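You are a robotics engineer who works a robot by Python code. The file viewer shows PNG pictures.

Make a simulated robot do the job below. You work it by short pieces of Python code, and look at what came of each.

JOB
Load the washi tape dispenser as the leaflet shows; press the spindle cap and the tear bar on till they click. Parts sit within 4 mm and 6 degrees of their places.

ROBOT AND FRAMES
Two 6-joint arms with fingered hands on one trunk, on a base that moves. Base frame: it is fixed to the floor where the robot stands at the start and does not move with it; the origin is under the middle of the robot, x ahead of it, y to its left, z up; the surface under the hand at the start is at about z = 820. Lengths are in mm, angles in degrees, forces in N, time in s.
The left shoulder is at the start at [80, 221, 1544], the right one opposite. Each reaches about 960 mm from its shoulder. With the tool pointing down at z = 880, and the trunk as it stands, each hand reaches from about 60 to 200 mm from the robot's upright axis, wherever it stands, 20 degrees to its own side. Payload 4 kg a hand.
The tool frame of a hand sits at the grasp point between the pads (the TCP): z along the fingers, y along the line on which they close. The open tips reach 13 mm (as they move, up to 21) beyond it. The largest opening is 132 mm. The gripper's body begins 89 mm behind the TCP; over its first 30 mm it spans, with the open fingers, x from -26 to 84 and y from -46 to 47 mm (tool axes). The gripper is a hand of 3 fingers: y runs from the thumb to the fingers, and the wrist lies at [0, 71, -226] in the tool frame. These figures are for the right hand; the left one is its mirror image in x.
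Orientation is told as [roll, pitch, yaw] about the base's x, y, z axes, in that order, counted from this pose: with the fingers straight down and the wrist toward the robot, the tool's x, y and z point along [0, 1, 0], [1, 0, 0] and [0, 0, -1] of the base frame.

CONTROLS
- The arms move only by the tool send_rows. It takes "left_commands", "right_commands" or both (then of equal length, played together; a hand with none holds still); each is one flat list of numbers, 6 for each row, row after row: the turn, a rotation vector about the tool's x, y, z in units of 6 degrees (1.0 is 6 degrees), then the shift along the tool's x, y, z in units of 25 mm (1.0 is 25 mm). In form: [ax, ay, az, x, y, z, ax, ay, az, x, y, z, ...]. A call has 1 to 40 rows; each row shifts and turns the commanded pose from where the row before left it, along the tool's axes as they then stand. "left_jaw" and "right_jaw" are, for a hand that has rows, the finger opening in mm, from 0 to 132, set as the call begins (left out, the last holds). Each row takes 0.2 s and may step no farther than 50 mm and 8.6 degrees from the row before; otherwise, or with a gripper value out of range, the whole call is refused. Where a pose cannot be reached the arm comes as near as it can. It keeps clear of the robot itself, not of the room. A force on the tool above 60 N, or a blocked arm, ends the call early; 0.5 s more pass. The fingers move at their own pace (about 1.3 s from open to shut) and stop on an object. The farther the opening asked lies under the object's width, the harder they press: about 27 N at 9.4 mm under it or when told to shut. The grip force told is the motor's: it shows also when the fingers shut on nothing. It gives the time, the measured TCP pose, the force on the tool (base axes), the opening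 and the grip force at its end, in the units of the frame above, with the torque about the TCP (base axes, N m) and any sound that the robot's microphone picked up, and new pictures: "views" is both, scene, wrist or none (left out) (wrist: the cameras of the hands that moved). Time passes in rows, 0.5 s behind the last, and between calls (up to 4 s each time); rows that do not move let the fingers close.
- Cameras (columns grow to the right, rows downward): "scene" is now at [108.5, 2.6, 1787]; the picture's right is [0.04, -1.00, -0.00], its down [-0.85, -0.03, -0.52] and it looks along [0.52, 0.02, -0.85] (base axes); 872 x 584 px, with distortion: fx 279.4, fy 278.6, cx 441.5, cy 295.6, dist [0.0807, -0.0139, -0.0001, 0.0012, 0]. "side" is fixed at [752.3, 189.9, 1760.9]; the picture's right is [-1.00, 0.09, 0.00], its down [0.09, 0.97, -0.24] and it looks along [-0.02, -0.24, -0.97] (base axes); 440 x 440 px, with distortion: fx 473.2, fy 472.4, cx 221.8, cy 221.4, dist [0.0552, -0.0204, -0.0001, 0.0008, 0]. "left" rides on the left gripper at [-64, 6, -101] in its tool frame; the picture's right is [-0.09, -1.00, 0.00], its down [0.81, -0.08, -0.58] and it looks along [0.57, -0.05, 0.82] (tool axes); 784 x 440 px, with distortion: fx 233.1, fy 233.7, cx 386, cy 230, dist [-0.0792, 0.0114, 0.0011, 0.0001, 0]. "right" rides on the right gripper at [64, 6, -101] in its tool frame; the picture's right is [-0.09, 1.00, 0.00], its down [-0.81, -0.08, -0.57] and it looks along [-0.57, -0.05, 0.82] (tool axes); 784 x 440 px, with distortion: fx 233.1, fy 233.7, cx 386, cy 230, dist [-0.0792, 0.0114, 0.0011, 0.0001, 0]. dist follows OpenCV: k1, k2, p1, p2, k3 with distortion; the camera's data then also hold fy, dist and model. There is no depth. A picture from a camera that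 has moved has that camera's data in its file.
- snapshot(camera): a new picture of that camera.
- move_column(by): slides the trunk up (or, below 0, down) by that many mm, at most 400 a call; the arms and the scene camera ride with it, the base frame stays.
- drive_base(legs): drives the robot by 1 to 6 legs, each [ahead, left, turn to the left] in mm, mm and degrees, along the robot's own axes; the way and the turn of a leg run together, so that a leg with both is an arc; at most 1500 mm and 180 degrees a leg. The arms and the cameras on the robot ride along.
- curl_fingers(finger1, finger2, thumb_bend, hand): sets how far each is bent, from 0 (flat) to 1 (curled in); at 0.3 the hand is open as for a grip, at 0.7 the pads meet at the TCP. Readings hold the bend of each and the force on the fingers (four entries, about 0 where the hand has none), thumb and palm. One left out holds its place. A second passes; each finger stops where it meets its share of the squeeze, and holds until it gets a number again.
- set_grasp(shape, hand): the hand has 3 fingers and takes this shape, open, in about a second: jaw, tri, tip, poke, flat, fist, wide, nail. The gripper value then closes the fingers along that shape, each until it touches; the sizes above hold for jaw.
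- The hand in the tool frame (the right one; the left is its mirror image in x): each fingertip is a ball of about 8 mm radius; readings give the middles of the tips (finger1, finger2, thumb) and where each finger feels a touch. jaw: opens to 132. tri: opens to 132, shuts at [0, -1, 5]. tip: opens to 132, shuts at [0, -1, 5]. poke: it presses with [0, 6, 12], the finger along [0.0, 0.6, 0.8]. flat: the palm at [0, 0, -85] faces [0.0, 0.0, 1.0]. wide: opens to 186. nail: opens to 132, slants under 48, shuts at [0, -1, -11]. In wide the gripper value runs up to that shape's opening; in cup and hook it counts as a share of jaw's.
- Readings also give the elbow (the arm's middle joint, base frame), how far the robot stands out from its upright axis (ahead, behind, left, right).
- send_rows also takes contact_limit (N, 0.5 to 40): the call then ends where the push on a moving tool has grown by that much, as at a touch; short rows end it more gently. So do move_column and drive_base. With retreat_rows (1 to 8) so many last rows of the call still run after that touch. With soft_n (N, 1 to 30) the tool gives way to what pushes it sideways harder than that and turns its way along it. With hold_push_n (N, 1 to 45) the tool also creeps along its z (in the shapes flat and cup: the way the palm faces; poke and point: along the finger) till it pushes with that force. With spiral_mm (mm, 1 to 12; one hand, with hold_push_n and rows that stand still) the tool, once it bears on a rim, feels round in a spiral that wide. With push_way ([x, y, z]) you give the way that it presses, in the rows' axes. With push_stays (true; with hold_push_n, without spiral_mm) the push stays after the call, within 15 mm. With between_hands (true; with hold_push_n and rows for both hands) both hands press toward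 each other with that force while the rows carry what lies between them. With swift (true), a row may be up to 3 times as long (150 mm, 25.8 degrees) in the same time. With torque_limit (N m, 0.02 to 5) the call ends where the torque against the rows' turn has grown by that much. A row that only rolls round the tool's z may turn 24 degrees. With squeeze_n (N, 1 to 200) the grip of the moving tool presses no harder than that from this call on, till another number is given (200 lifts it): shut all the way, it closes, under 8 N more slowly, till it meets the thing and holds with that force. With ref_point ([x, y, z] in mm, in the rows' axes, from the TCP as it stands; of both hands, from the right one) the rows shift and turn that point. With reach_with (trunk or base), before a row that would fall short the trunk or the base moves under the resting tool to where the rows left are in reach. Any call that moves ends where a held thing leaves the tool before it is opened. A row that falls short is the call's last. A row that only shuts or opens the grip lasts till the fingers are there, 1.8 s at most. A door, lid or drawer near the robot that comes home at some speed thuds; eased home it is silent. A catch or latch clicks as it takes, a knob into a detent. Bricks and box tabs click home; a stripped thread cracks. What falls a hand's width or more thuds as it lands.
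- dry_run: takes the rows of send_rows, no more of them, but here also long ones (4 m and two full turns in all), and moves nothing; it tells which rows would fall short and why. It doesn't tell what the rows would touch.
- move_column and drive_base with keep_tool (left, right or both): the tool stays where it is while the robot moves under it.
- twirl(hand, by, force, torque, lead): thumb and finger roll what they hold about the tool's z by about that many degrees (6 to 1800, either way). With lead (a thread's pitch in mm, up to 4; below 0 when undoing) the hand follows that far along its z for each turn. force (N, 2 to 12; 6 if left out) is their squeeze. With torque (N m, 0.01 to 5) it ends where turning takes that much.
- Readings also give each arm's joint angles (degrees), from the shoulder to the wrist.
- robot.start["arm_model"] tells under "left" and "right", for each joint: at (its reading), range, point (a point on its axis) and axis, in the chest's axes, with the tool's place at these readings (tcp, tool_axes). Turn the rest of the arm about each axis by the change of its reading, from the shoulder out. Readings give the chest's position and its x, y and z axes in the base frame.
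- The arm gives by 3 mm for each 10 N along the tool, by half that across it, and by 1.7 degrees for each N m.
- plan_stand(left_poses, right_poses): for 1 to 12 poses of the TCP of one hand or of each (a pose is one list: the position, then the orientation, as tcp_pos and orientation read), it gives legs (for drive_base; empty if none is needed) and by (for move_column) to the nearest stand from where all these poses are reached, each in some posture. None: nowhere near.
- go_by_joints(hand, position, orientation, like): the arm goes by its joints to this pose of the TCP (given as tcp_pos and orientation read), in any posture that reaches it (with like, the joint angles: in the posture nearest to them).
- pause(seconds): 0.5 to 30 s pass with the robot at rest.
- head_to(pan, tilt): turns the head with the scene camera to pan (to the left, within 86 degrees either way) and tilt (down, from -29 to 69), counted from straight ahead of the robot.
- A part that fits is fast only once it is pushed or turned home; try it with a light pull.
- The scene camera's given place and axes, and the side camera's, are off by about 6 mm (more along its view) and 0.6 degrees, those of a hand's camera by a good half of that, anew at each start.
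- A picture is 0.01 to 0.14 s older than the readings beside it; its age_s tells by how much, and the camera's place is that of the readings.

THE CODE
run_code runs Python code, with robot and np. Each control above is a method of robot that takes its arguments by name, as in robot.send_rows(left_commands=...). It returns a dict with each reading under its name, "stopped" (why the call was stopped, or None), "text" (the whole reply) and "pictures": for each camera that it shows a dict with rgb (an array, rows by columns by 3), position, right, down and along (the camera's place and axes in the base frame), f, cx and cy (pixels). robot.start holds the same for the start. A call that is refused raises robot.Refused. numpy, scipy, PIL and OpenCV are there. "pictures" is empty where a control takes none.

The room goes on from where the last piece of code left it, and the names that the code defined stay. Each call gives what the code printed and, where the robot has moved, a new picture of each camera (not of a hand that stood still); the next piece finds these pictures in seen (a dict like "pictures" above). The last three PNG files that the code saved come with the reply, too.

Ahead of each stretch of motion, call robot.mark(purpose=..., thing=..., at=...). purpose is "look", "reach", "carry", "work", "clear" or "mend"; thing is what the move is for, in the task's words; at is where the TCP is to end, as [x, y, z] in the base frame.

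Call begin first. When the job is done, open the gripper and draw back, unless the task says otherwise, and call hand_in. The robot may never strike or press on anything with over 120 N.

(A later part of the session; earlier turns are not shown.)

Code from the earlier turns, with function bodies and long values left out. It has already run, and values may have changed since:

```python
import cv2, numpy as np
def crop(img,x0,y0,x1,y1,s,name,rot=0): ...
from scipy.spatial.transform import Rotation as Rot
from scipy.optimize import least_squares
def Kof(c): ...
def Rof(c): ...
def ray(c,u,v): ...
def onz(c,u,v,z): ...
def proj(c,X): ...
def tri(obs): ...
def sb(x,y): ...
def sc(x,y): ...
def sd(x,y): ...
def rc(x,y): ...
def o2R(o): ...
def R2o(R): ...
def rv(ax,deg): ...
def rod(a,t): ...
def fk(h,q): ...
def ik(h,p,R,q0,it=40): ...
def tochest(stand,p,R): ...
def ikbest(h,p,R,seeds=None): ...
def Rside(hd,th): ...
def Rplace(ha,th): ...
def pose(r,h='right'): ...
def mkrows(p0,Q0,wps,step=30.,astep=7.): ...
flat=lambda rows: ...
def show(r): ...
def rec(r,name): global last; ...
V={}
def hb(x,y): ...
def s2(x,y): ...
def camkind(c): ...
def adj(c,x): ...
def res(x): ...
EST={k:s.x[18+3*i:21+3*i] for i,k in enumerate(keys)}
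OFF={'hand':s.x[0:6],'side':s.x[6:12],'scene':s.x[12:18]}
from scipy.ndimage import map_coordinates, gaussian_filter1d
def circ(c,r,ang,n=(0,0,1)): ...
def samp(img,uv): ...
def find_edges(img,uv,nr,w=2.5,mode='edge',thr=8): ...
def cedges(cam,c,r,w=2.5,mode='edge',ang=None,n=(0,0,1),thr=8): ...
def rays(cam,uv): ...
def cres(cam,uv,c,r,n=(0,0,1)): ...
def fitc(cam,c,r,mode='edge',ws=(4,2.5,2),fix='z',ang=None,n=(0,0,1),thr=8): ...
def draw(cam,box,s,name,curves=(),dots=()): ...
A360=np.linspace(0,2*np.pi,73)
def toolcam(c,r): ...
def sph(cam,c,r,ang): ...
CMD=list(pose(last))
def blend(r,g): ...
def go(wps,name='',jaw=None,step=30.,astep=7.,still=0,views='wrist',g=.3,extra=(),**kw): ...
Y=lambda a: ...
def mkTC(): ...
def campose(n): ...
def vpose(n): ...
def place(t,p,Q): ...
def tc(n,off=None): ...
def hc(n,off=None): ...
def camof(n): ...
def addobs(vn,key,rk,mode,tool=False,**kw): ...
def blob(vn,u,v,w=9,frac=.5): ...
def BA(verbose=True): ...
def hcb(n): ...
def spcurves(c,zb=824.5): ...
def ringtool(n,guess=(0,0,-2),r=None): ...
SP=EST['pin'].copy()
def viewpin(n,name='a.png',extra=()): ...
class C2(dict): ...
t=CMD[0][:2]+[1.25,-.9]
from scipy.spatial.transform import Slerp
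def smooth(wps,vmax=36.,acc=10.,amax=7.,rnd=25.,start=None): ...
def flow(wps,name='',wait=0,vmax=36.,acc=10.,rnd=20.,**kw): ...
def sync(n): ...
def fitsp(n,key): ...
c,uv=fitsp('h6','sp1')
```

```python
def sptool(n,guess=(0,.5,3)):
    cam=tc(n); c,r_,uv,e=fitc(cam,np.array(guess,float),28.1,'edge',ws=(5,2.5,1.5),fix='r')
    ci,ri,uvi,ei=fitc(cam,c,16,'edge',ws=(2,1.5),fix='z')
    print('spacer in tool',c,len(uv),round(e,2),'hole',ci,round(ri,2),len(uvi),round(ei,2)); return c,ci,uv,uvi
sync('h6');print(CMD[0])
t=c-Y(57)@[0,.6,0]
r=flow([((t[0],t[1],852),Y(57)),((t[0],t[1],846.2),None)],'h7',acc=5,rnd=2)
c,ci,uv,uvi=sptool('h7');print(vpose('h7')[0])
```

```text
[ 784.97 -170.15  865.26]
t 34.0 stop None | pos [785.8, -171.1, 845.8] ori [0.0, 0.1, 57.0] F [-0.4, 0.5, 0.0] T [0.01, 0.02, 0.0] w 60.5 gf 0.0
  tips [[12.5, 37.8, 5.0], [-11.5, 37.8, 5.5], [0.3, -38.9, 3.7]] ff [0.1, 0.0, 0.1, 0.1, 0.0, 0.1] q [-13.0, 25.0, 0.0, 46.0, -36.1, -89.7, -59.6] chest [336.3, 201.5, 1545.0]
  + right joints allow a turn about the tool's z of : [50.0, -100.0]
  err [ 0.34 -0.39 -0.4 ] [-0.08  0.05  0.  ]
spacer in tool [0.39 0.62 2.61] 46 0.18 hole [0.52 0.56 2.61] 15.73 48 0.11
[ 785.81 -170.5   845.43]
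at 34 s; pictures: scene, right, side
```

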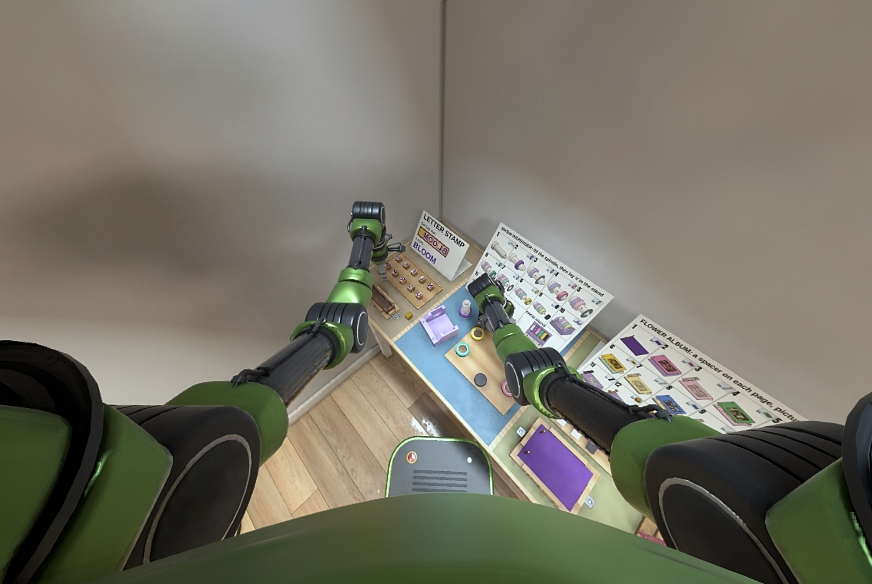

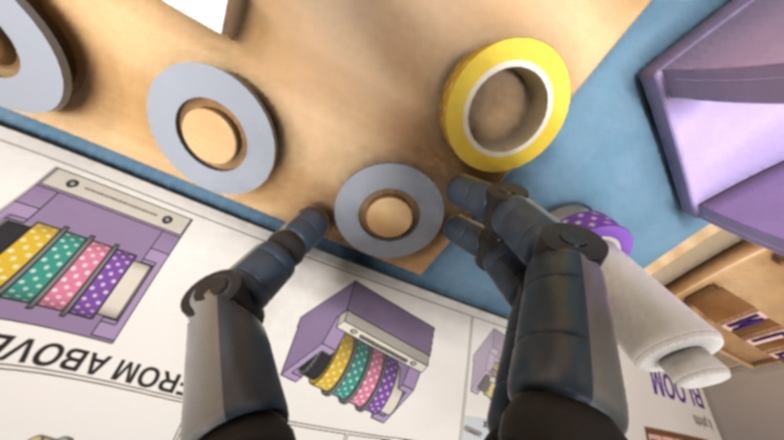

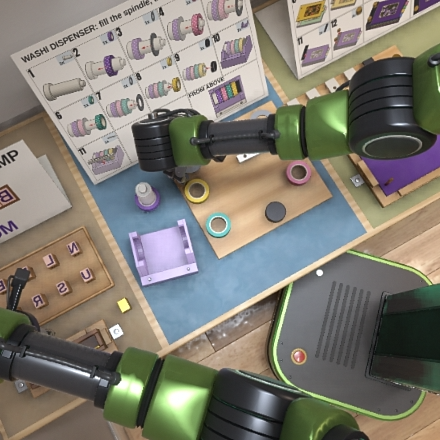

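```python
r=go([],'g2',jaw=0,squeeze_n=7,still=4,g=0)
c,ci,uv,uvi=sptool('g2')
```

```text
t 35.5 stop None | pos [785.4, -171.1, 845.8] ori [0.0, 0.1, 57.0] F [0.2, 0.8, -0.7] T [0.0, 0.02, 0.01] w 48.8 gf 6.8
  tips [[11.8, 32.3, 5.4], [-12.0, 32.1, 4.7], [0.0, -33.6, 4.1]] ff [3.3, 3.4, 0.0, 0.0, 6.4, 0.1] q [-13.0, 24.9, 0.0, 46.1, -36.1, -89.7, -59.6] chest [336.2, 201.5, 1545.0]
  + left_mean force : [-0.3, 0.02, 0.29]
  + right_mean force : [-0.01, 0.06, -0.05]
  + right_touch : [[8.3, 26.7, 4.9], [-9.3, 26.5, 4.6], [0.0, -26.4, 5.5]]
  + right joints allow a turn about the tool's z of : [50.0, -100.0]
  err [-0.16 -0.27 -0.28] [-0.06  0.04  0.  ]
spacer in tool [-0.03 -0.04  2.64] 40 0.17 hole [ 0.1  -0.12  2.64] 15.74 48 0.11
at 36 s; pictures: scene, right, side
```

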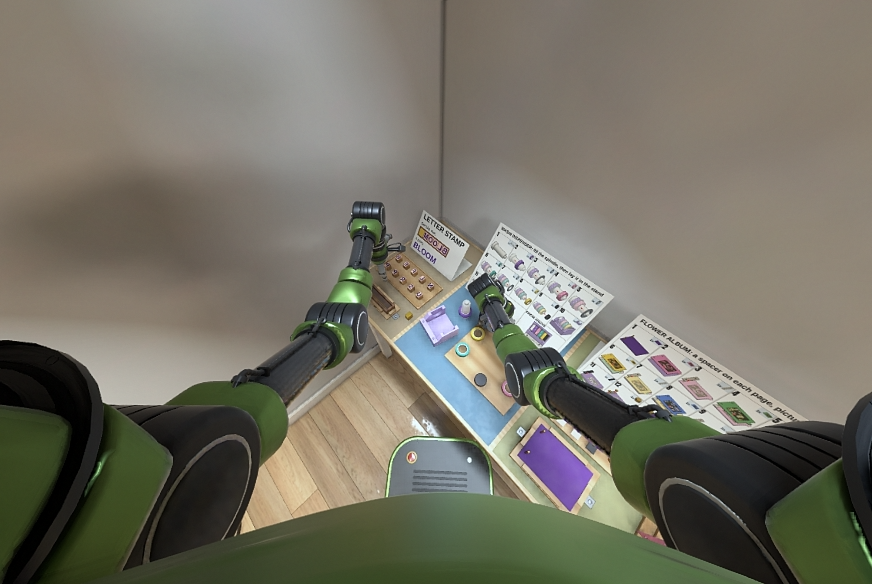

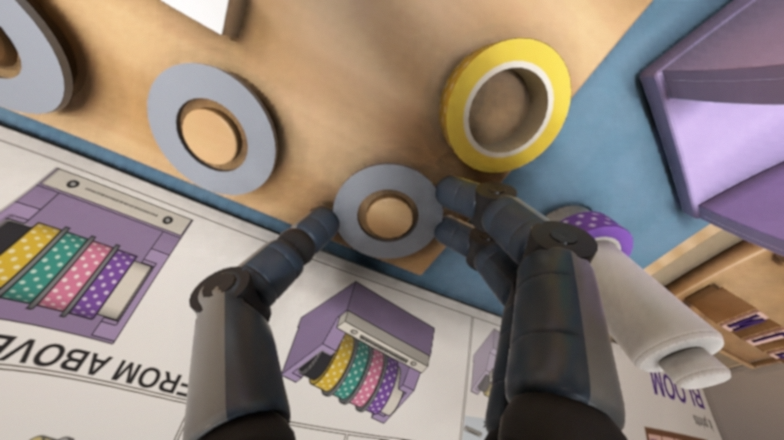

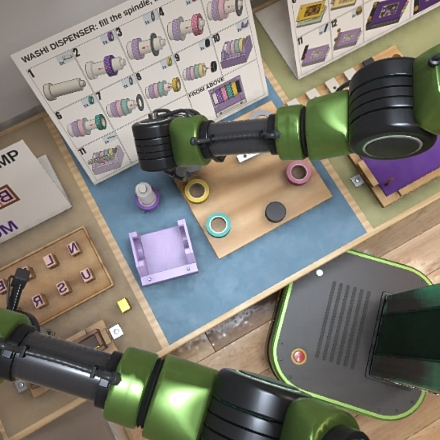

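```python
def spshift(img):
    from scipy.ndimage import shift as sh
    a=V['side0']['rgb'].astype(float)[...,0]; b=img.astype(float)[...,0]
    yy,xx=np.mgrid[180:193,134:149]; m=((xx-142.7)**2+(yy-188.7)**2<9.5**2); yy,xx=yy[m],xx[m]
    f=lambda x:(map_coordinates(b,[yy+x[1],xx+x[0]],order=3)*x[2]+x[3]-a[yy,xx])
    s=least_squares(f,[0.01,0.01,1,0],diff_step=None); cs=adj(V['side0'],OFF['side'])
    d=onz(cs,142.7+s.x[0],188.7+s.x[1],908)-onz(cs,142.7,188.7,908); print('spindle shift',d[:2],'rms',round(np.sqrt(np.mean(s.fun**2)),1)); return d[:2]
SP0=np.array([874.6,-94.1,916.])
SP[:2]=SP0[:2]+spshift(seen['side']['rgb'])
robot.mark(purpose='carry',thing='first spacer onto the spindle',at=[875,-94,858])
p=CMD[0].copy()
r=flow([(p+[0,0,30],None),((800,-156,925),Y(66)),((862,-104,944),Y(90)),((SP[0],SP[1],940),None),((SP[0],SP[1],927),None)],'a2',acc=8,rnd=12)
c,ci,uv,uvi=sptool('a2')
viewpin('a2')
```

```text
spindle shift [1.01 0.17] rms 15.5
t 38.2 stop None | pos [875.4, -93.2, 926.6] ori [-0.1, -0.1, 89.7] F [0.0, -0.5, -0.5] T [-0.01, 0.01, 0.0] w 48.1 gf 7.6
  tips [[11.8, 32.3, 5.4], [-12.0, 32.1, 4.7], [0.0, -33.6, 4.1]] ff [3.3, 3.3, 0.1, 0.0, 6.2, 0.0] q [-22.8, 28.8, 0.0, 54.1, -40.1, -85.1, -84.5] chest [336.5, 201.8, 1545.0]
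  + right_touch : [[9.2, 27.0, 4.8], [-9.0, 27.3, 5.3], [0.2, -27.4, 5.1]]
  + right joints allow a turn about the tool's z of : [50.0, -70.0]
  err [-0.21  0.73 -0.4 ] [ 0.1 -0.1 -0.3]
spacer in tool [0.95 0.16 2.3 ] 28 0.25 hole [ 0.37 -0.05  2.3 ] 15.88 21 0.21
at 38 s; pictures: scene, right, side, a.png
```

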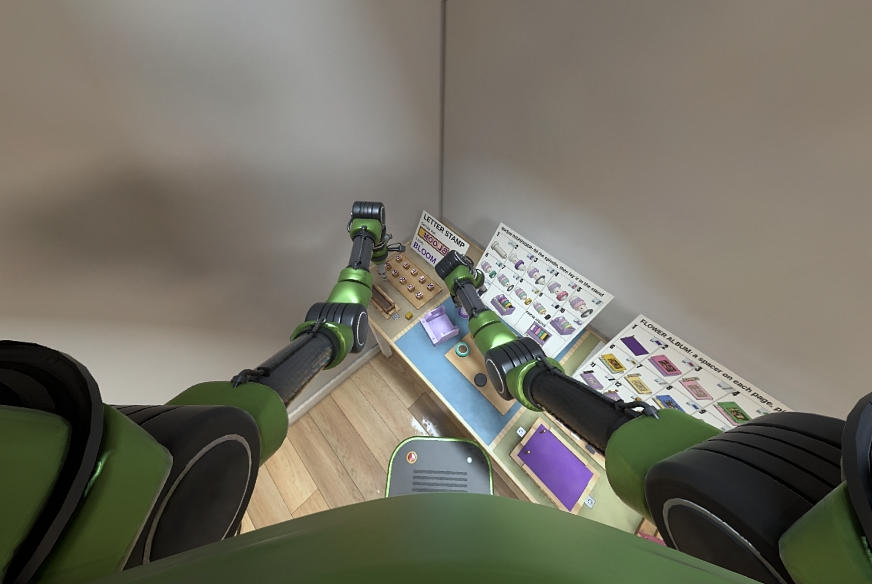

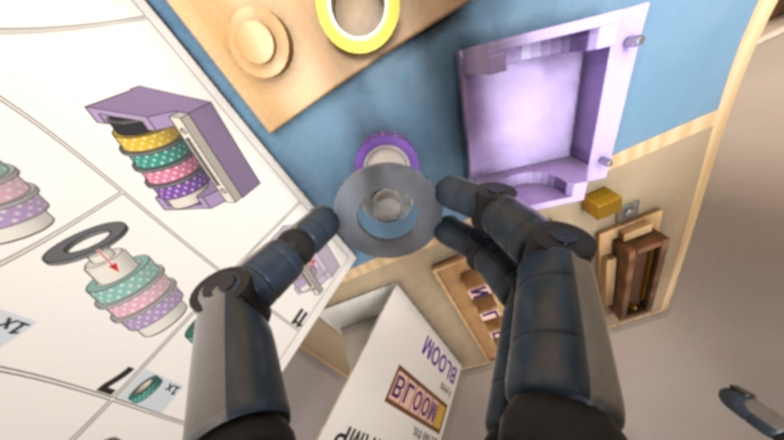

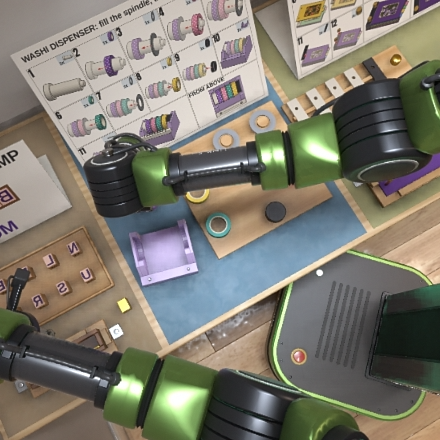

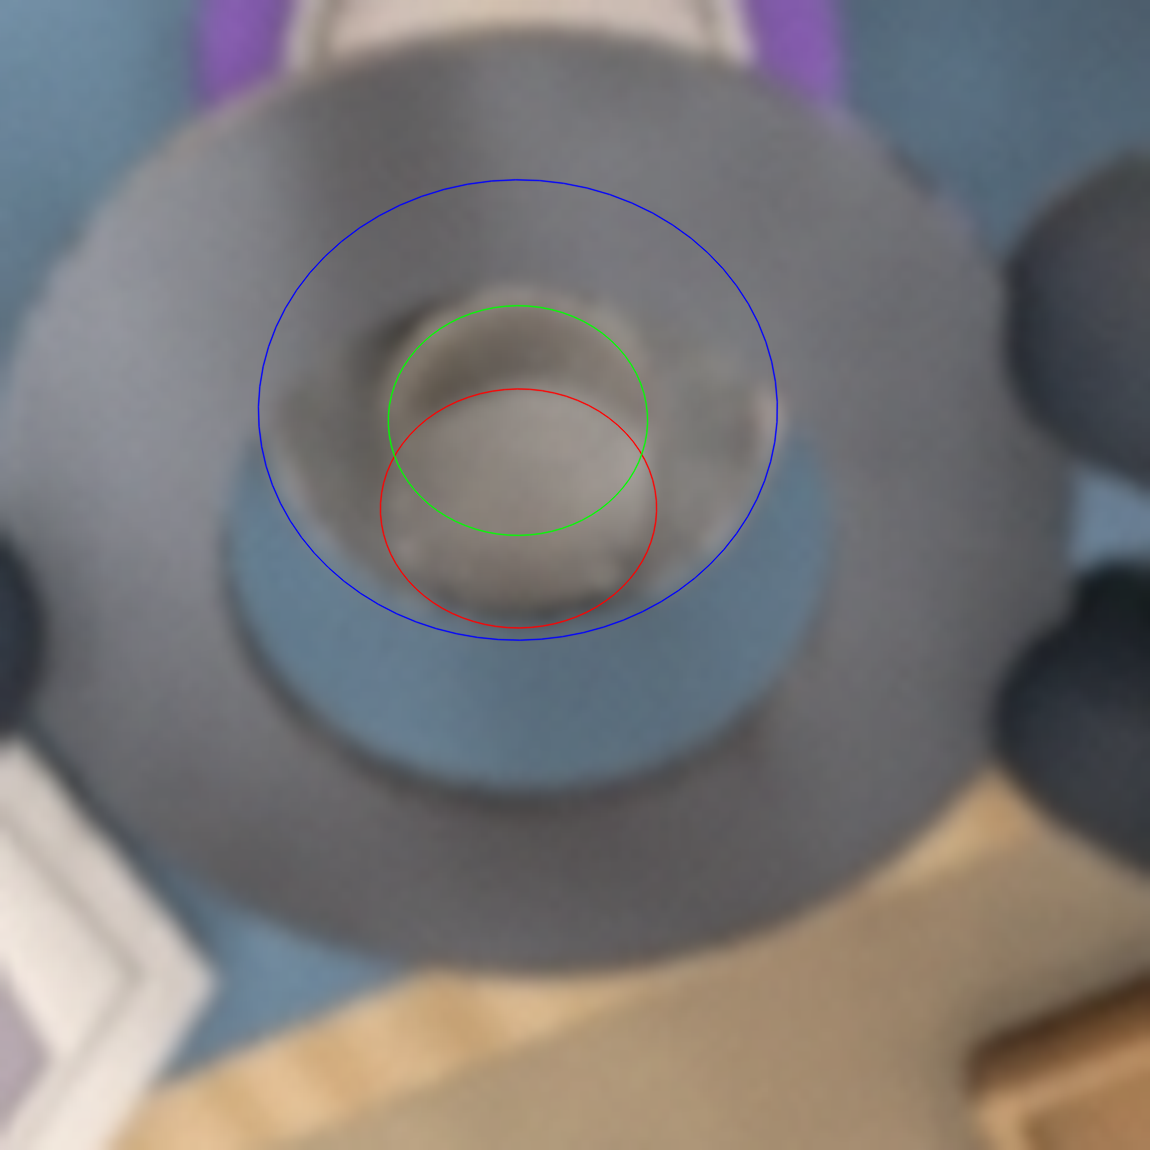

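```python
def chroma(cam):
    cb=dict(cam); im=cam['rgb'].astype(float); cb['rgb']=np.repeat(np.clip(128+3*(im[...,0]-im[...,2]),0,255)[...,None],3,-1); return cb
def align(n,held,rin=16,rout=28,name='a.png'):
    cam=hc(n);p,Q=vpose(n);hcen=p+Q@held
    c2,_,uv,e=fitc(chroma(cam),np.r_[SP[:2],906],15,'down',ws=(3,2,1.5),fix='zr',ang=np.linspace(-65,65,40),thr=3)
    print('held',hcen,'shaft',c2,len(uv),round(e,2),'shift',c2[:2]-hcen[:2])
    draw(cam,(325,125,455,270),8,name,[circ(hcen,rin,A360,Q[:,2]),circ(hcen,rout,A360,Q[:,2]),circ(c2,15,A360),circ(np.r_[c2[:2],916],7.5,A360)],[uv])
    return c2[:2]-hcen[:2]
held=np.array([0.05,-.08,2.64])
d=align('a2',held)
print(fitc(hc('a2'),np.r_[SP[:2],852],17.07,'ridge',ws=(3,2.5),fix='zr',ang=np.linspace(110,250,30),thr=10)[0])
```

```text
held [874.95 -93.33 923.61] shaft [874.42 -93.44 906.  ] 40 0.25 shift [-0.53 -0.11]
[878.16 -94.2  852.  ]
at 38 s; pictures: a.png
```

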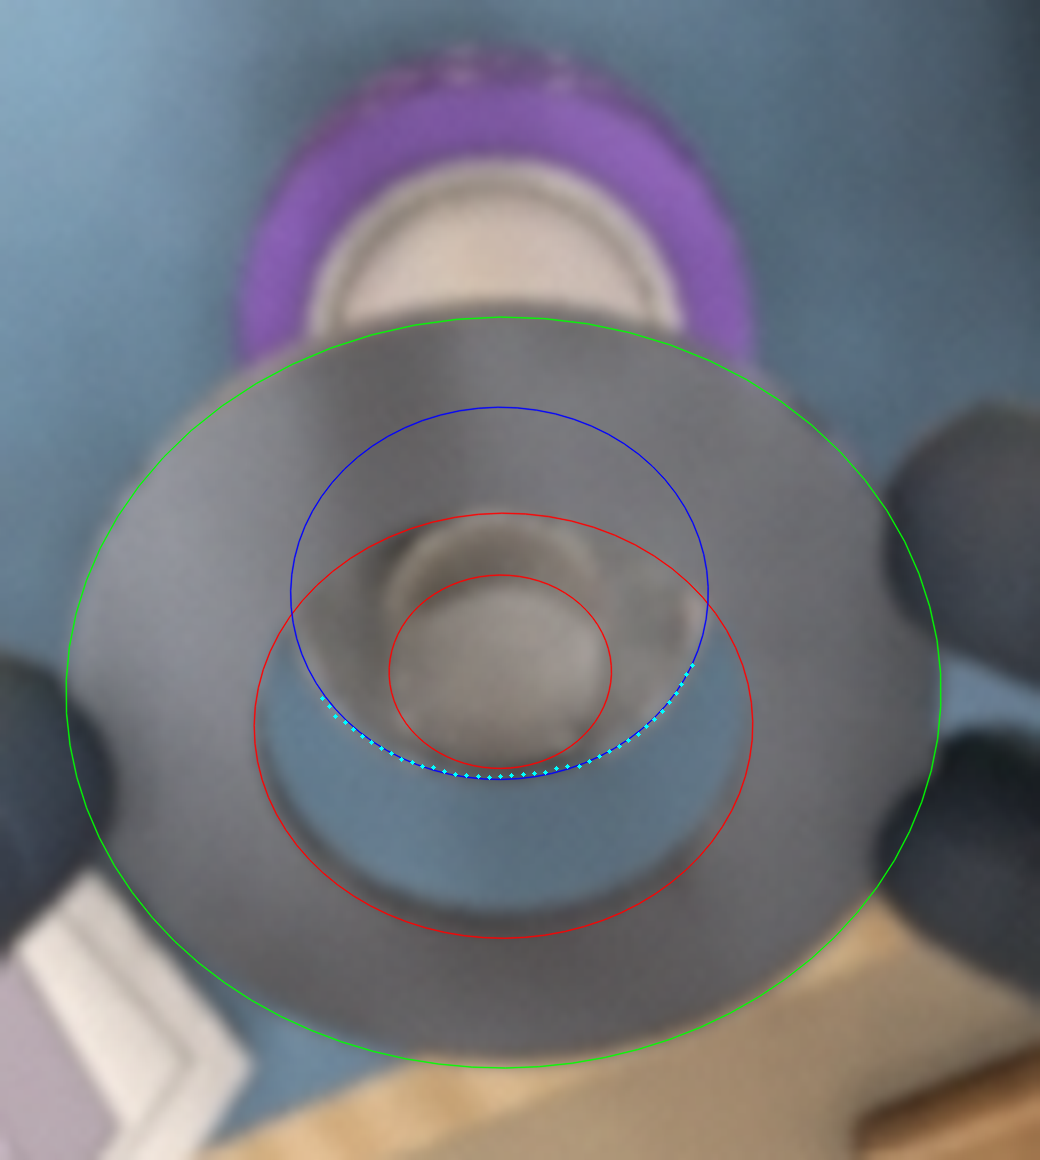

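```python
sync('a2');t=CMD[0][:2]+[-.3,-.1]
r=go([((t[0],t[1],915),Y(89.7),4),((t[0],t[1],906),None,3),((t[0]-.6,t[1],864),None,5),((t[0]-.7,t[1],858),None,2)],'d2',contact_limit=2.5)
print(vpose('d2')[0]);c,ci,uv,uvi=sptool('d2')
```

```text
t 43.2 stop None | pos [874.5, -94.3, 858.1] ori [0.1, 0.4, 89.7] F [0.1, -0.2, 1.5] T [0.0, 0.01, 0.03] w 48.3 gf 7.2
  tips [[11.8, 32.3, 5.4], [-12.0, 32.1, 4.7], [0.0, -33.6, 4.1]] ff [3.3, 3.4, 0.0, 0.1, 6.1, 0.1] q [-23.0, 37.0, 0.0, 27.5, -43.1, -71.5, -71.9] chest [336.6, 201.8, 1545.0]
  + right_touch : [[8.7, 26.7, 5.6], [-8.7, 27.2, 4.5], [0.1, -26.9, 6.4]]
  + right joints allow a turn about the tool's z of : [0.0, -80.0]
  err [ 0.51 -0.94  0.1 ] [-0.4  0.1 -0. ]
[873.91 -94.32 857.76]
spacer in tool [ 0.07 -0.29  4.53] 17 0.24 hole [-1.17 -0.46  4.53] 16.46 13 0.3
at 43 s; pictures: scene, right, side
```

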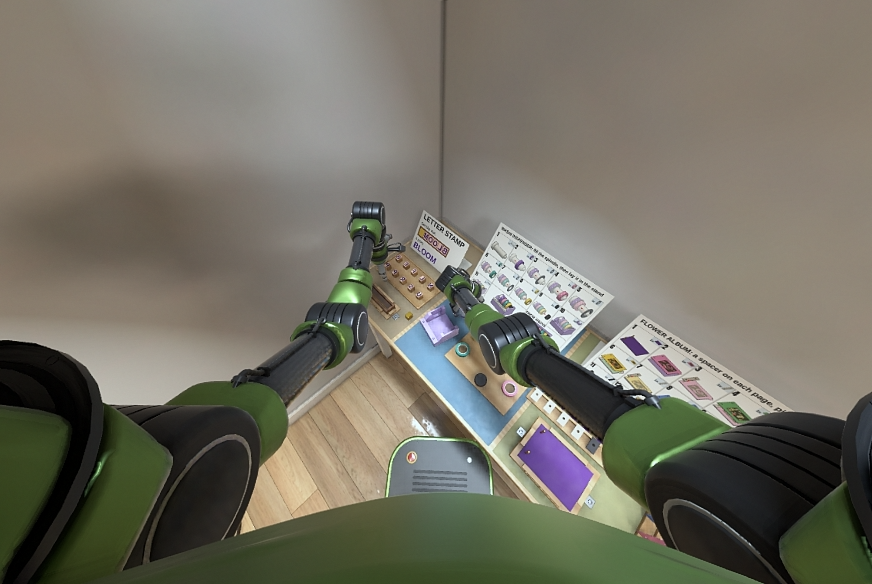

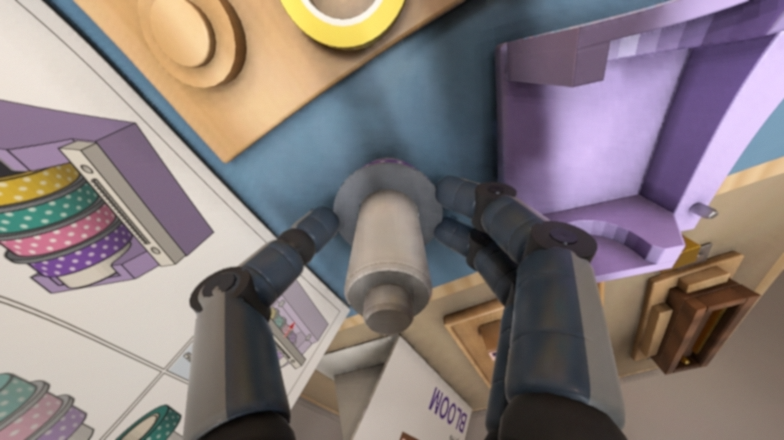

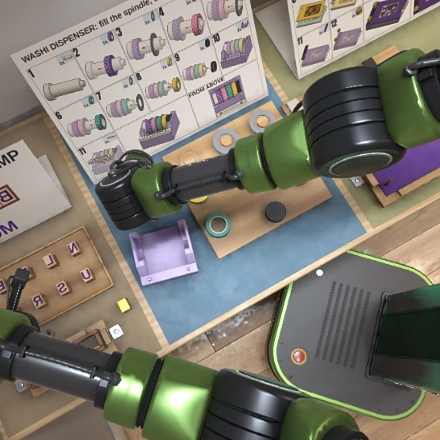

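```python
sync('d2')
robot.mark(purpose='clear',thing='first spacer',at=[875,-94,925])
r=flow([((874.8,-94,925),None)],'r2',wait=1,jaw=62,views='none',g=0.)
robot.mark(purpose='reach',thing='pink tape roll',at=[563.6,-121.6,843.5])
e=EST['pink']
r=flow([((866,-95,942),None),((620,-116,925),Y(100)),((e[0],e[1]-.5,895),None),((e[0],e[1]-.5,866),None)],'h8',vmax=45,acc=12)
def fitring(n,key):
    c,r_,uv,e=fitc(hc(n),EST[key],17.07,'ridge',ws=(6,3,2.5),thr=25,fix='z'); print(key,c,round(r_,2),len(uv),round(e,2),'was',EST[key]); return c
c=fitring('h8','pink');SP[:2]=SP0[:2]+spshift(robot.snapshot(camera='side')['pictures']['side']['rgb'])
```

```text
t 46.4 stop None | pos [874.6, -94.5, 926.8] ori [0.1, 0.3, 89.7] F [0.4, 0.2, -0.8] T [0.01, -0.01, 0.03] w 61.8 gf 0.0
  tips [[12.2, 38.5, 4.9], [-11.8, 38.9, 5.4], [-0.5, -40.2, 4.0]] ff [0.1, 0.1, 0.1, 0.0, 0.0, 0.0] q [-23.0, 29.0, 0.0, 53.6, -40.6, -85.1, -84.3] chest [336.5, 201.8, 1545.0]
  + right joints allow a turn about the tool's z of : [50.0, -70.0]
  err [-0.2 -0.5  1.8] [ 0.06 -0.02 -0.02]
t 49.0 stop None | pos [562.7, -123.6, 865.4] ori [-0.2, 0.0, 100.3] F [-0.5, -0.2, -0.7] T [0.0, -0.01, -0.02] w 61.8 gf 0.1
  tips [[12.2, 38.5, 4.9], [-11.8, 38.9, 5.4], [-0.5, -40.2, 4.0]] ff [0.0, 0.0, 0.0, 0.0, 0.0, 0.0] q [-16.2, -22.1, 0.0, 103.2, -40.3, -72.6, -96.4] chest [334.3, 202.6, 1545.3]
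  + right joints allow a turn about the tool's z of : [70.0, -50.0]
  err [-0.86 -1.52 -0.6 ] [ 0.04 -0.2   0.3 ]
pink [ 563.2  -122.02  845.63] 17.16 48 0.05 was [ 563.56 -121.58  845.63]
spindle shift [-0.88 -0.02] rms 6.4
at 49 s; pictures: scene, right, side
```

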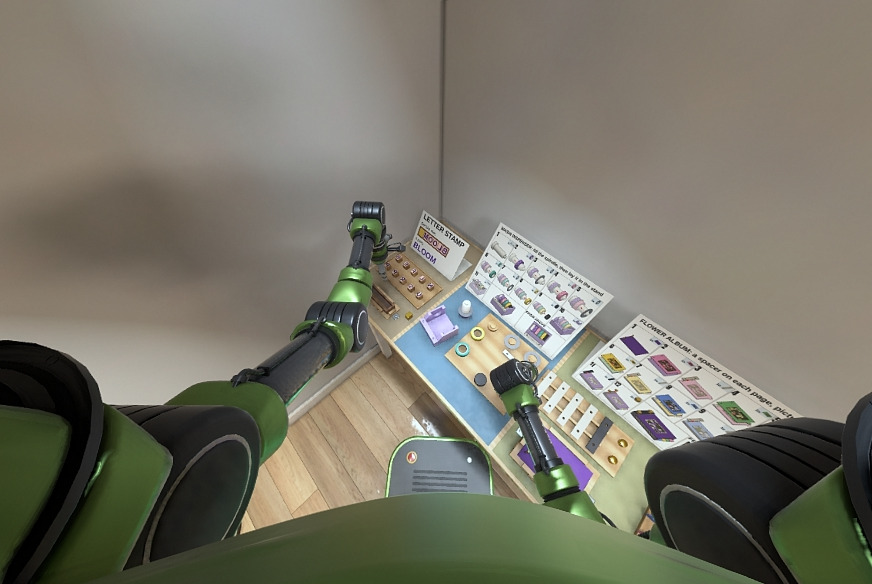

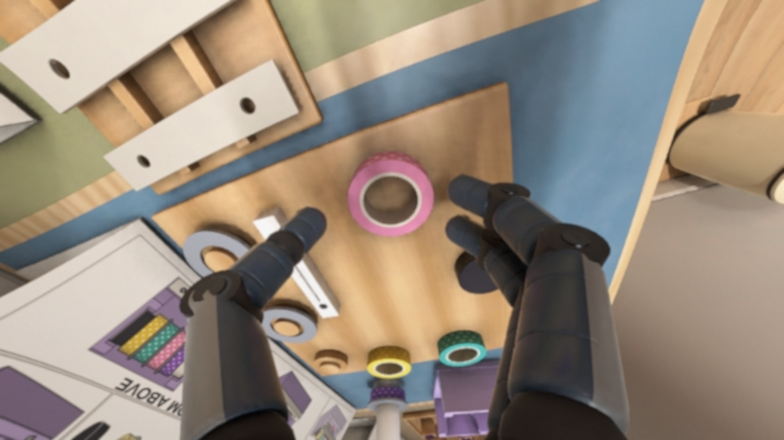

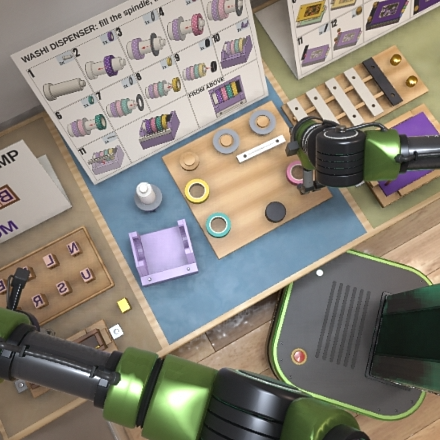

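```python
sync('h8');t=c-Y(100)@[0,.4,0]
r=flow([((t[0],t[1],855),Y(100)),((t[0],t[1],844.3),None)],'h9',acc=6,rnd=2,views='none')
r=go([],'g3',jaw=0,squeeze_n=10,still=3,g=0)
held=ringtool('g3')[0];print(held,vpose('g3')[0])
```

```text
t 50.0 stop None | pos [563.6, -123.2, 845.6] ori [0.3, -0.3, 99.8] F [-0.1, -0.1, -0.5] T [-0.02, 0.01, -0.01] w 61.8 gf 0.0
  tips [[12.2, 38.5, 4.9], [-11.8, 38.9, 5.4], [-0.5, -40.2, 4.0]] ff [0.1, 0.0, 0.1, 0.1, 0.0, 0.0] q [-16.4, -20.8, 0.0, 98.8, -40.8, -71.2, -94.2] chest [334.4, 202.6, 1545.3]
  + right joints allow a turn about the tool's z of : [80.0, -50.0]
  err [ 0.33 -0.79  1.3 ] [ 0.24  0.35 -0.2 ]
t 51.5 stop None | pos [563.6, -123.3, 845.6] ori [0.3, -0.3, 99.8] F [0.8, 0.7, -0.2] T [-0.01, 0.02, -0.04] w 43.5 gf 10.3
  tips [[12.1, 29.1, 5.1], [-12.3, 30.4, 5.5], [-0.3, -29.8, 3.3]] ff [4.4, 4.8, 0.0, 0.0, 9.3, 0.1] q [-16.4, -20.8, 0.0, 98.8, -40.8, -71.1, -94.1] chest [334.2, 202.6, 1545.3]
  + left_mean force : [-0.08, -0.13, 0.03]
  + right_mean force : [-0.05, 0.32, 0.11]
  + right_touch : [[9.2, 24.9, 5.2], [-9.8, 24.0, 5.6], [-0.1, -23.1, 3.5]]
  + right joints allow a turn about the tool's z of : [80.0, -50.0]
  err [ 0.23 -0.65  0.91] [ 0.17  0.24 -0.14]
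[ 0.14  0.4  -1.37] [ 563.11 -123.31  845.36]
at 52 s; pictures: scene, right, side
```

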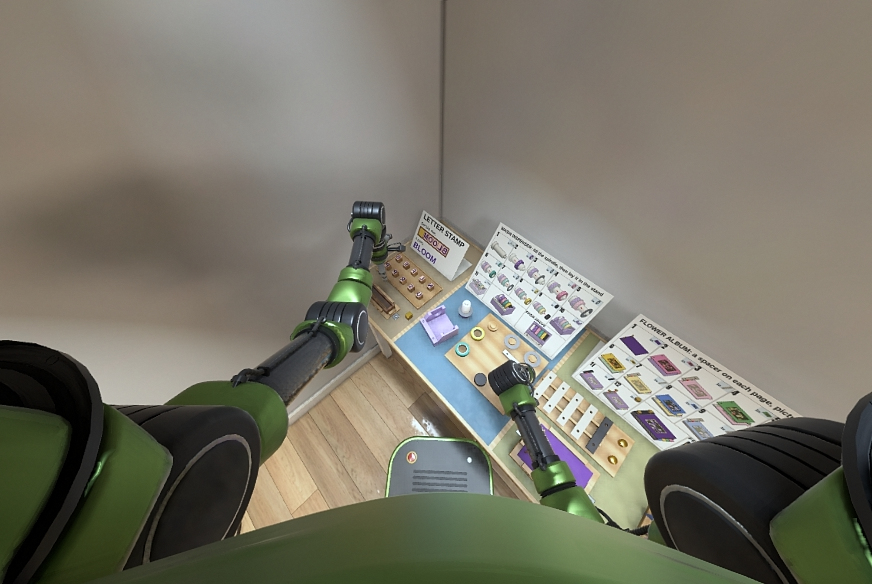

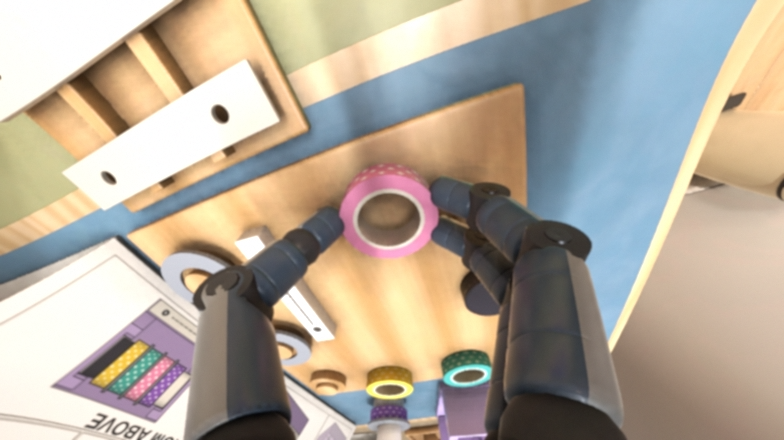

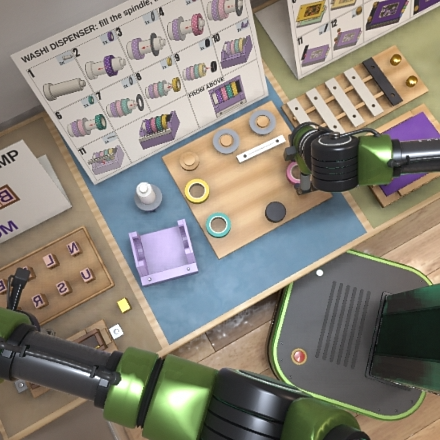

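```python
robot.mark(purpose='carry',thing='pink tape roll onto the spindle',at=[874,-94,868])
sync('g3');p=CMD[0].copy();t=SP-Y(90)@np.r_[held[:2],0]
r=flow([(p+[0,0,30],None),((640,-115,925),None),((800,-99,946),Y(90)),((t[0],t[1],944),None),((t[0],t[1],933),None)],'a3',vmax=45,acc=10,rnd=15)
held=ringtool('a3')[0];print(held)
d=align('a3',held,17.07,24.6)
```

```text
t 54.4 stop None | pos [875.7, -92.1, 932.6] ori [0.2, 0.1, 90.4] F [0.3, -0.1, -0.2] T [0.0, 0.03, 0.01] w 43.5 gf 10.1
  tips [[12.1, 29.1, 5.1], [-12.3, 30.4, 5.5], [-0.3, -29.8, 3.3]] ff [4.3, 4.8, 0.1, 0.0, 9.1, 0.0] q [-23.1, 28.4, 0.0, 56.0, -40.3, -86.2, -85.8] chest [336.8, 202.2, 1544.2]
  + right_touch : [[8.9, 24.9, 5.2], [-9.4, 23.8, 5.2], [0.3, -23.2, 3.4]]
  + right joints allow a turn about the tool's z of : [60.0, -70.0]
  err [ 1.84  2.42 -0.4 ] [-0.1  0.2  0.4]
[-0.28  0.32 -0.66]
held [875.38 -91.26 934.19] shaft [874.25 -93.73 906.  ] 36 0.31 shift [-1.14 -2.47]
at 54 s; pictures: scene, right, side, a.png
```

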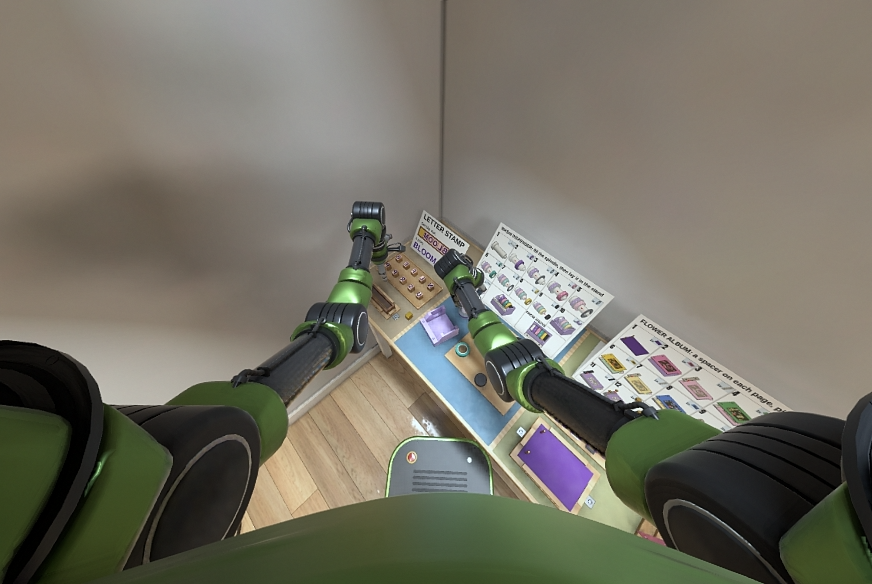

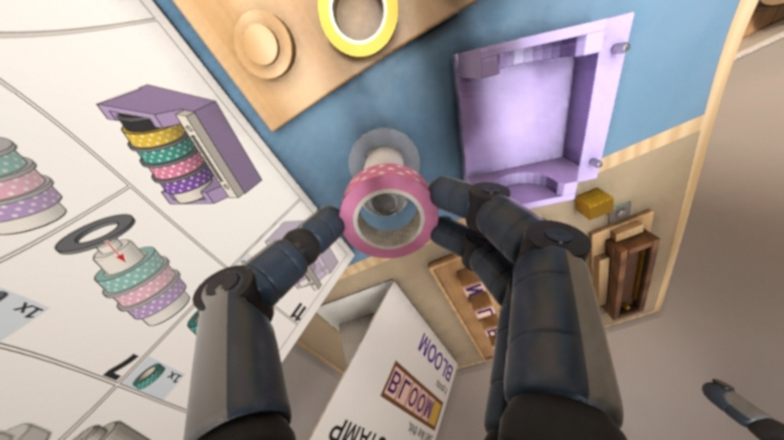

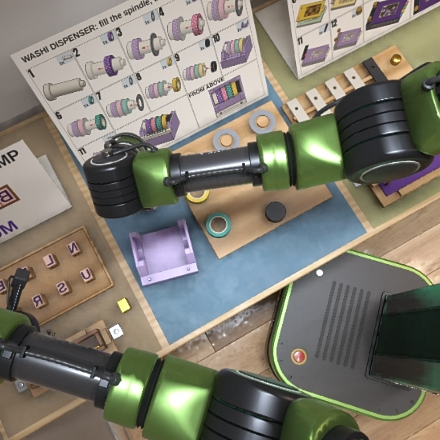

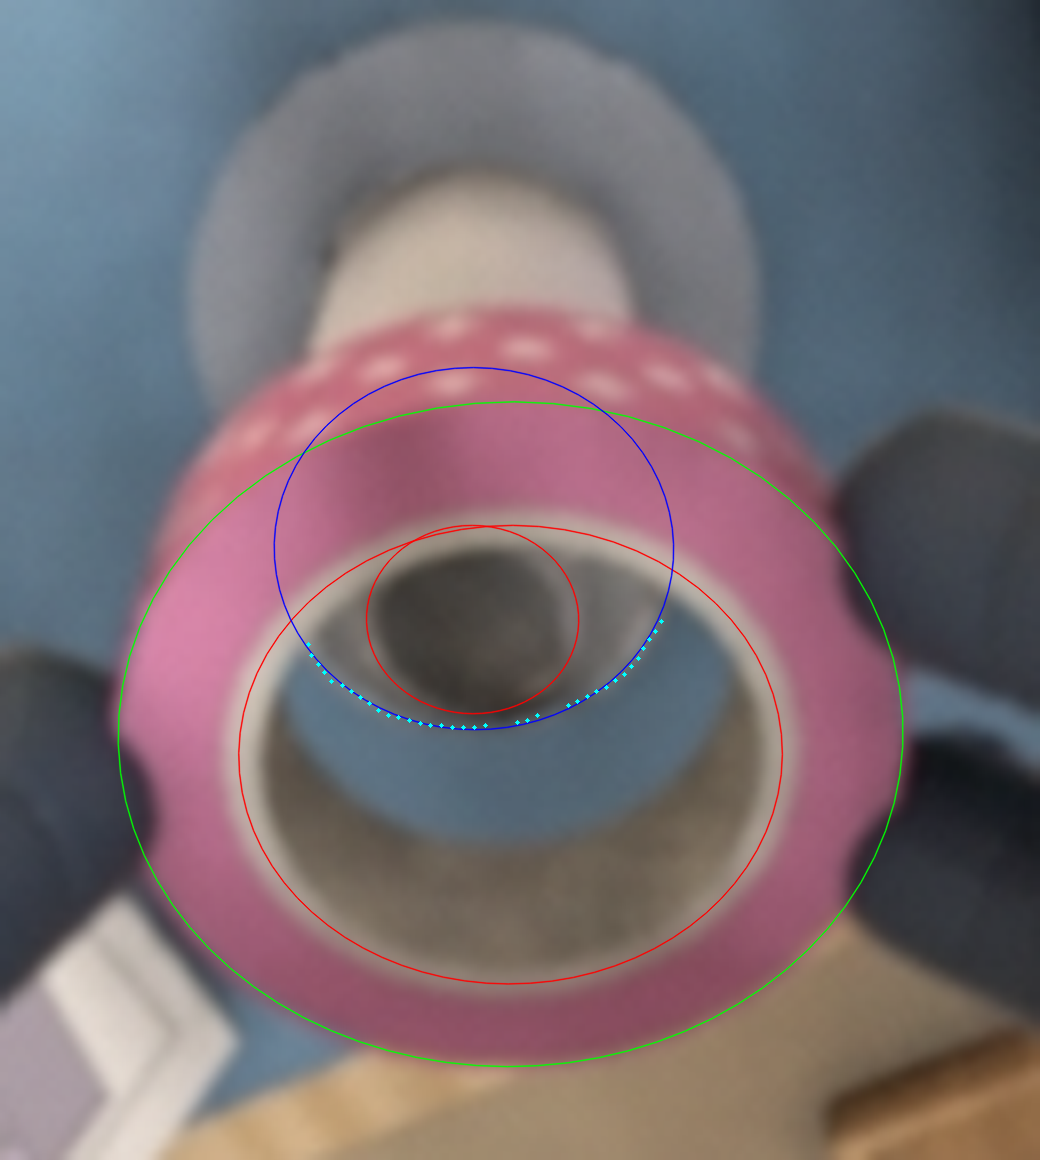

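```python
def lower(n,d,zend,name,z1=925,z2=913,lim=2.5):
    sync(n);t=CMD[0][:2]+d
    r=go([((t[0],t[1],z1),None,3.5),((t[0],t[1],z2),None,3),((t[0]-.2,t[1],zend+6),None,5),((t[0]-.2,t[1],zend),None,2)],name,contact_limit=lim)
    print(vpose(name)[0]);return r
r=lower('a3',d,868.8,'d3')
```

```text
t 59.1 stop None | pos [874.6, -94.1, 869.4] ori [-0.4, 0.3, 90.4] F [-0.4, -0.1, 1.1] T [0.03, 0.0, 0.01] w 43.5 gf 10.0
  tips [[12.1, 29.1, 5.1], [-12.3, 30.4, 5.5], [-0.3, -29.8, 3.3]] ff [4.5, 5.0, 0.0, 0.0, 9.3, 0.0] q [-22.9, 33.8, 0.0, 35.3, -42.2, -74.2, -75.4] chest [336.9, 202.2, 1544.2]
  + right_touch : [[9.0, 23.4, 4.9], [-9.7, 24.1, 5.7], [-0.2, -23.2, 2.5]]
  + right joints allow a turn about the tool's z of : [10.0, -70.0]
  err [ 0.83 -0.04  0.6 ] [-0.25 -0.62  0.02]
[874.6  -94.23 868.71]
at 59 s; pictures: scene, right, side
```

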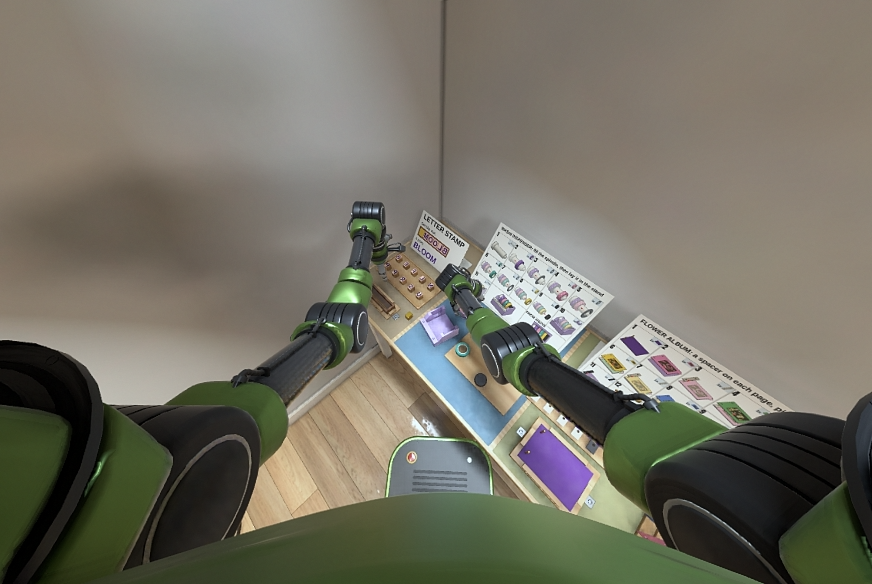

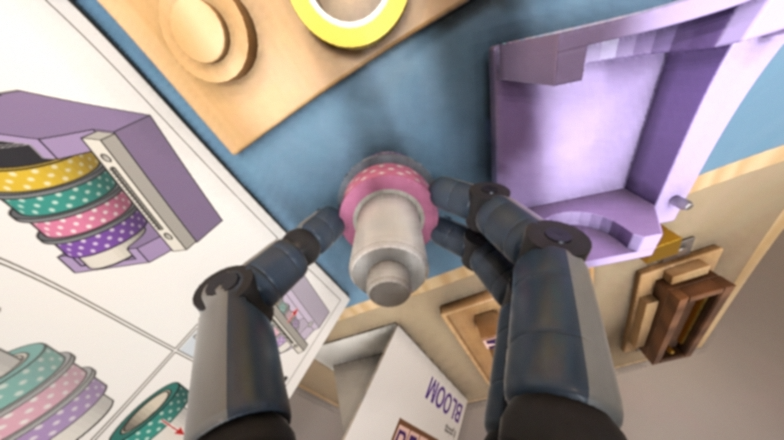

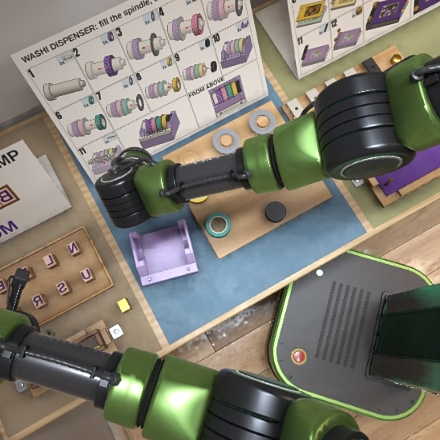

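```python
z4=lambda x,y:(hcb('h4'),180+x/5-.5,150+y/5-.5)
z0=lambda x,y:(hcb('h0'),200+x/4-.5,y/4-.5)
zs=lambda x,y:(hcb('s0'),700-x/4-.5,220-y/4-.5)
BAR={'A':tri([z4(220,126),z0(218,376),zs(1587,683)]),'B':tri([z4(176,218),z0(180,423),zs(1547,610)]),'C':tri([z4(884,642),z0(506,749)]),'D':tri([z4(943,587),z0(544,715)]),
'h2':tri([z4(321,251),z0(251,455),zs(1507,687)]),'h1':tri([z4(823,562),z0(481,689)])}
for k,v in BAR.items(): print(k,*v)
sync('d3')
robot.mark(purpose='clear',thing='pink tape roll',at=[875,-94,925])
r=flow([((874.5,-94,925),None)],'r3',wait=1,jaw=61,views='none',g=0.)
robot.mark(purpose='reach',thing='second spacer',at=[704.9,-205.3,846])
e=EST['sp2']
r=flow([((866,-98,942),None),((735,-185,922),Y(70)),((e[0],e[1]-.3,895),Y(67)),((e[0],e[1]-.3,864),None)],'h10',vmax=45,acc=12)
c,uv=fitsp('h10','sp2');SP[:2]=SP0[:2]+spshift(robot.snapshot(camera='side')['pictures']['side']['rgb'])
crop(V['h10']['rgb'],300,0,560,270,5,'a.png')
```

```text
A [ 580.97 -194.13  841.53] [0.15 0.09 0.06]
B [ 586.41 -208.6   841.48] [0.13 0.15 0.02]
C [ 687.32 -169.6   841.98] [0.05 0.05]
D [ 680.98 -155.3   842.72] [0.16 0.16]
h2 [ 598.45 -195.61  841.91] [0.13 0.17 0.06]
h1 [ 669.25 -168.57  842.08] [0.03 0.03]
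t 61.5 stop None | pos [874.1, -94.7, 925.7] ori [-0.3, 0.3, 90.2] F [-0.6, -0.5, 0.4] T [0.04, 0.0, 0.01] w 60.3 gf 0.0
  tips [[11.5, 38.5, 4.6], [-12.0, 38.0, 5.1], [0.7, -38.6, 4.0]] ff [0.0, 0.0, 0.0, 0.0, 0.1, 0.1] q [-22.9, 28.1, 0.0, 54.9, -40.5, -84.7, -84.7] chest [336.9, 202.2, 1544.2]
  + right joints allow a turn about the tool's z of : [50.0, -70.0]
  err [-0.4 -0.7  0.7] [-0.03  0.06 -0.2 ]
t 64.4 stop None | pos [704.3, -203.9, 864.9] ori [0.2, -0.1, 66.9] F [0.1, -0.4, -0.2] T [0.0, -0.03, -0.01] w 60.3 gf 0.0
  tips [[11.5, 38.5, 4.6], [-12.0, 38.0, 5.1], [0.7, -38.6, 4.0]] ff [0.0, 0.1, 0.0, 0.1, 0.1, 0.0] q [-7.0, 7.6, 0.0, 74.3, -39.4, -89.0, -78.7] chest [335.3, 203.2, 1543.7]
  + right joints allow a turn about the tool's z of : [70.0, -80.0]
  err [-0.64  1.74  0.9 ] [ 0.17  0.14 -0.1 ]
sp2 [ 705.05 -205.52  843.09] 28.09 48 0.16 was [ 704.94 -205.34  843.09]
spindle shift [-0.87 -0.06] rms 9.2
at 64 s; pictures: scene, right, side, a.png
```

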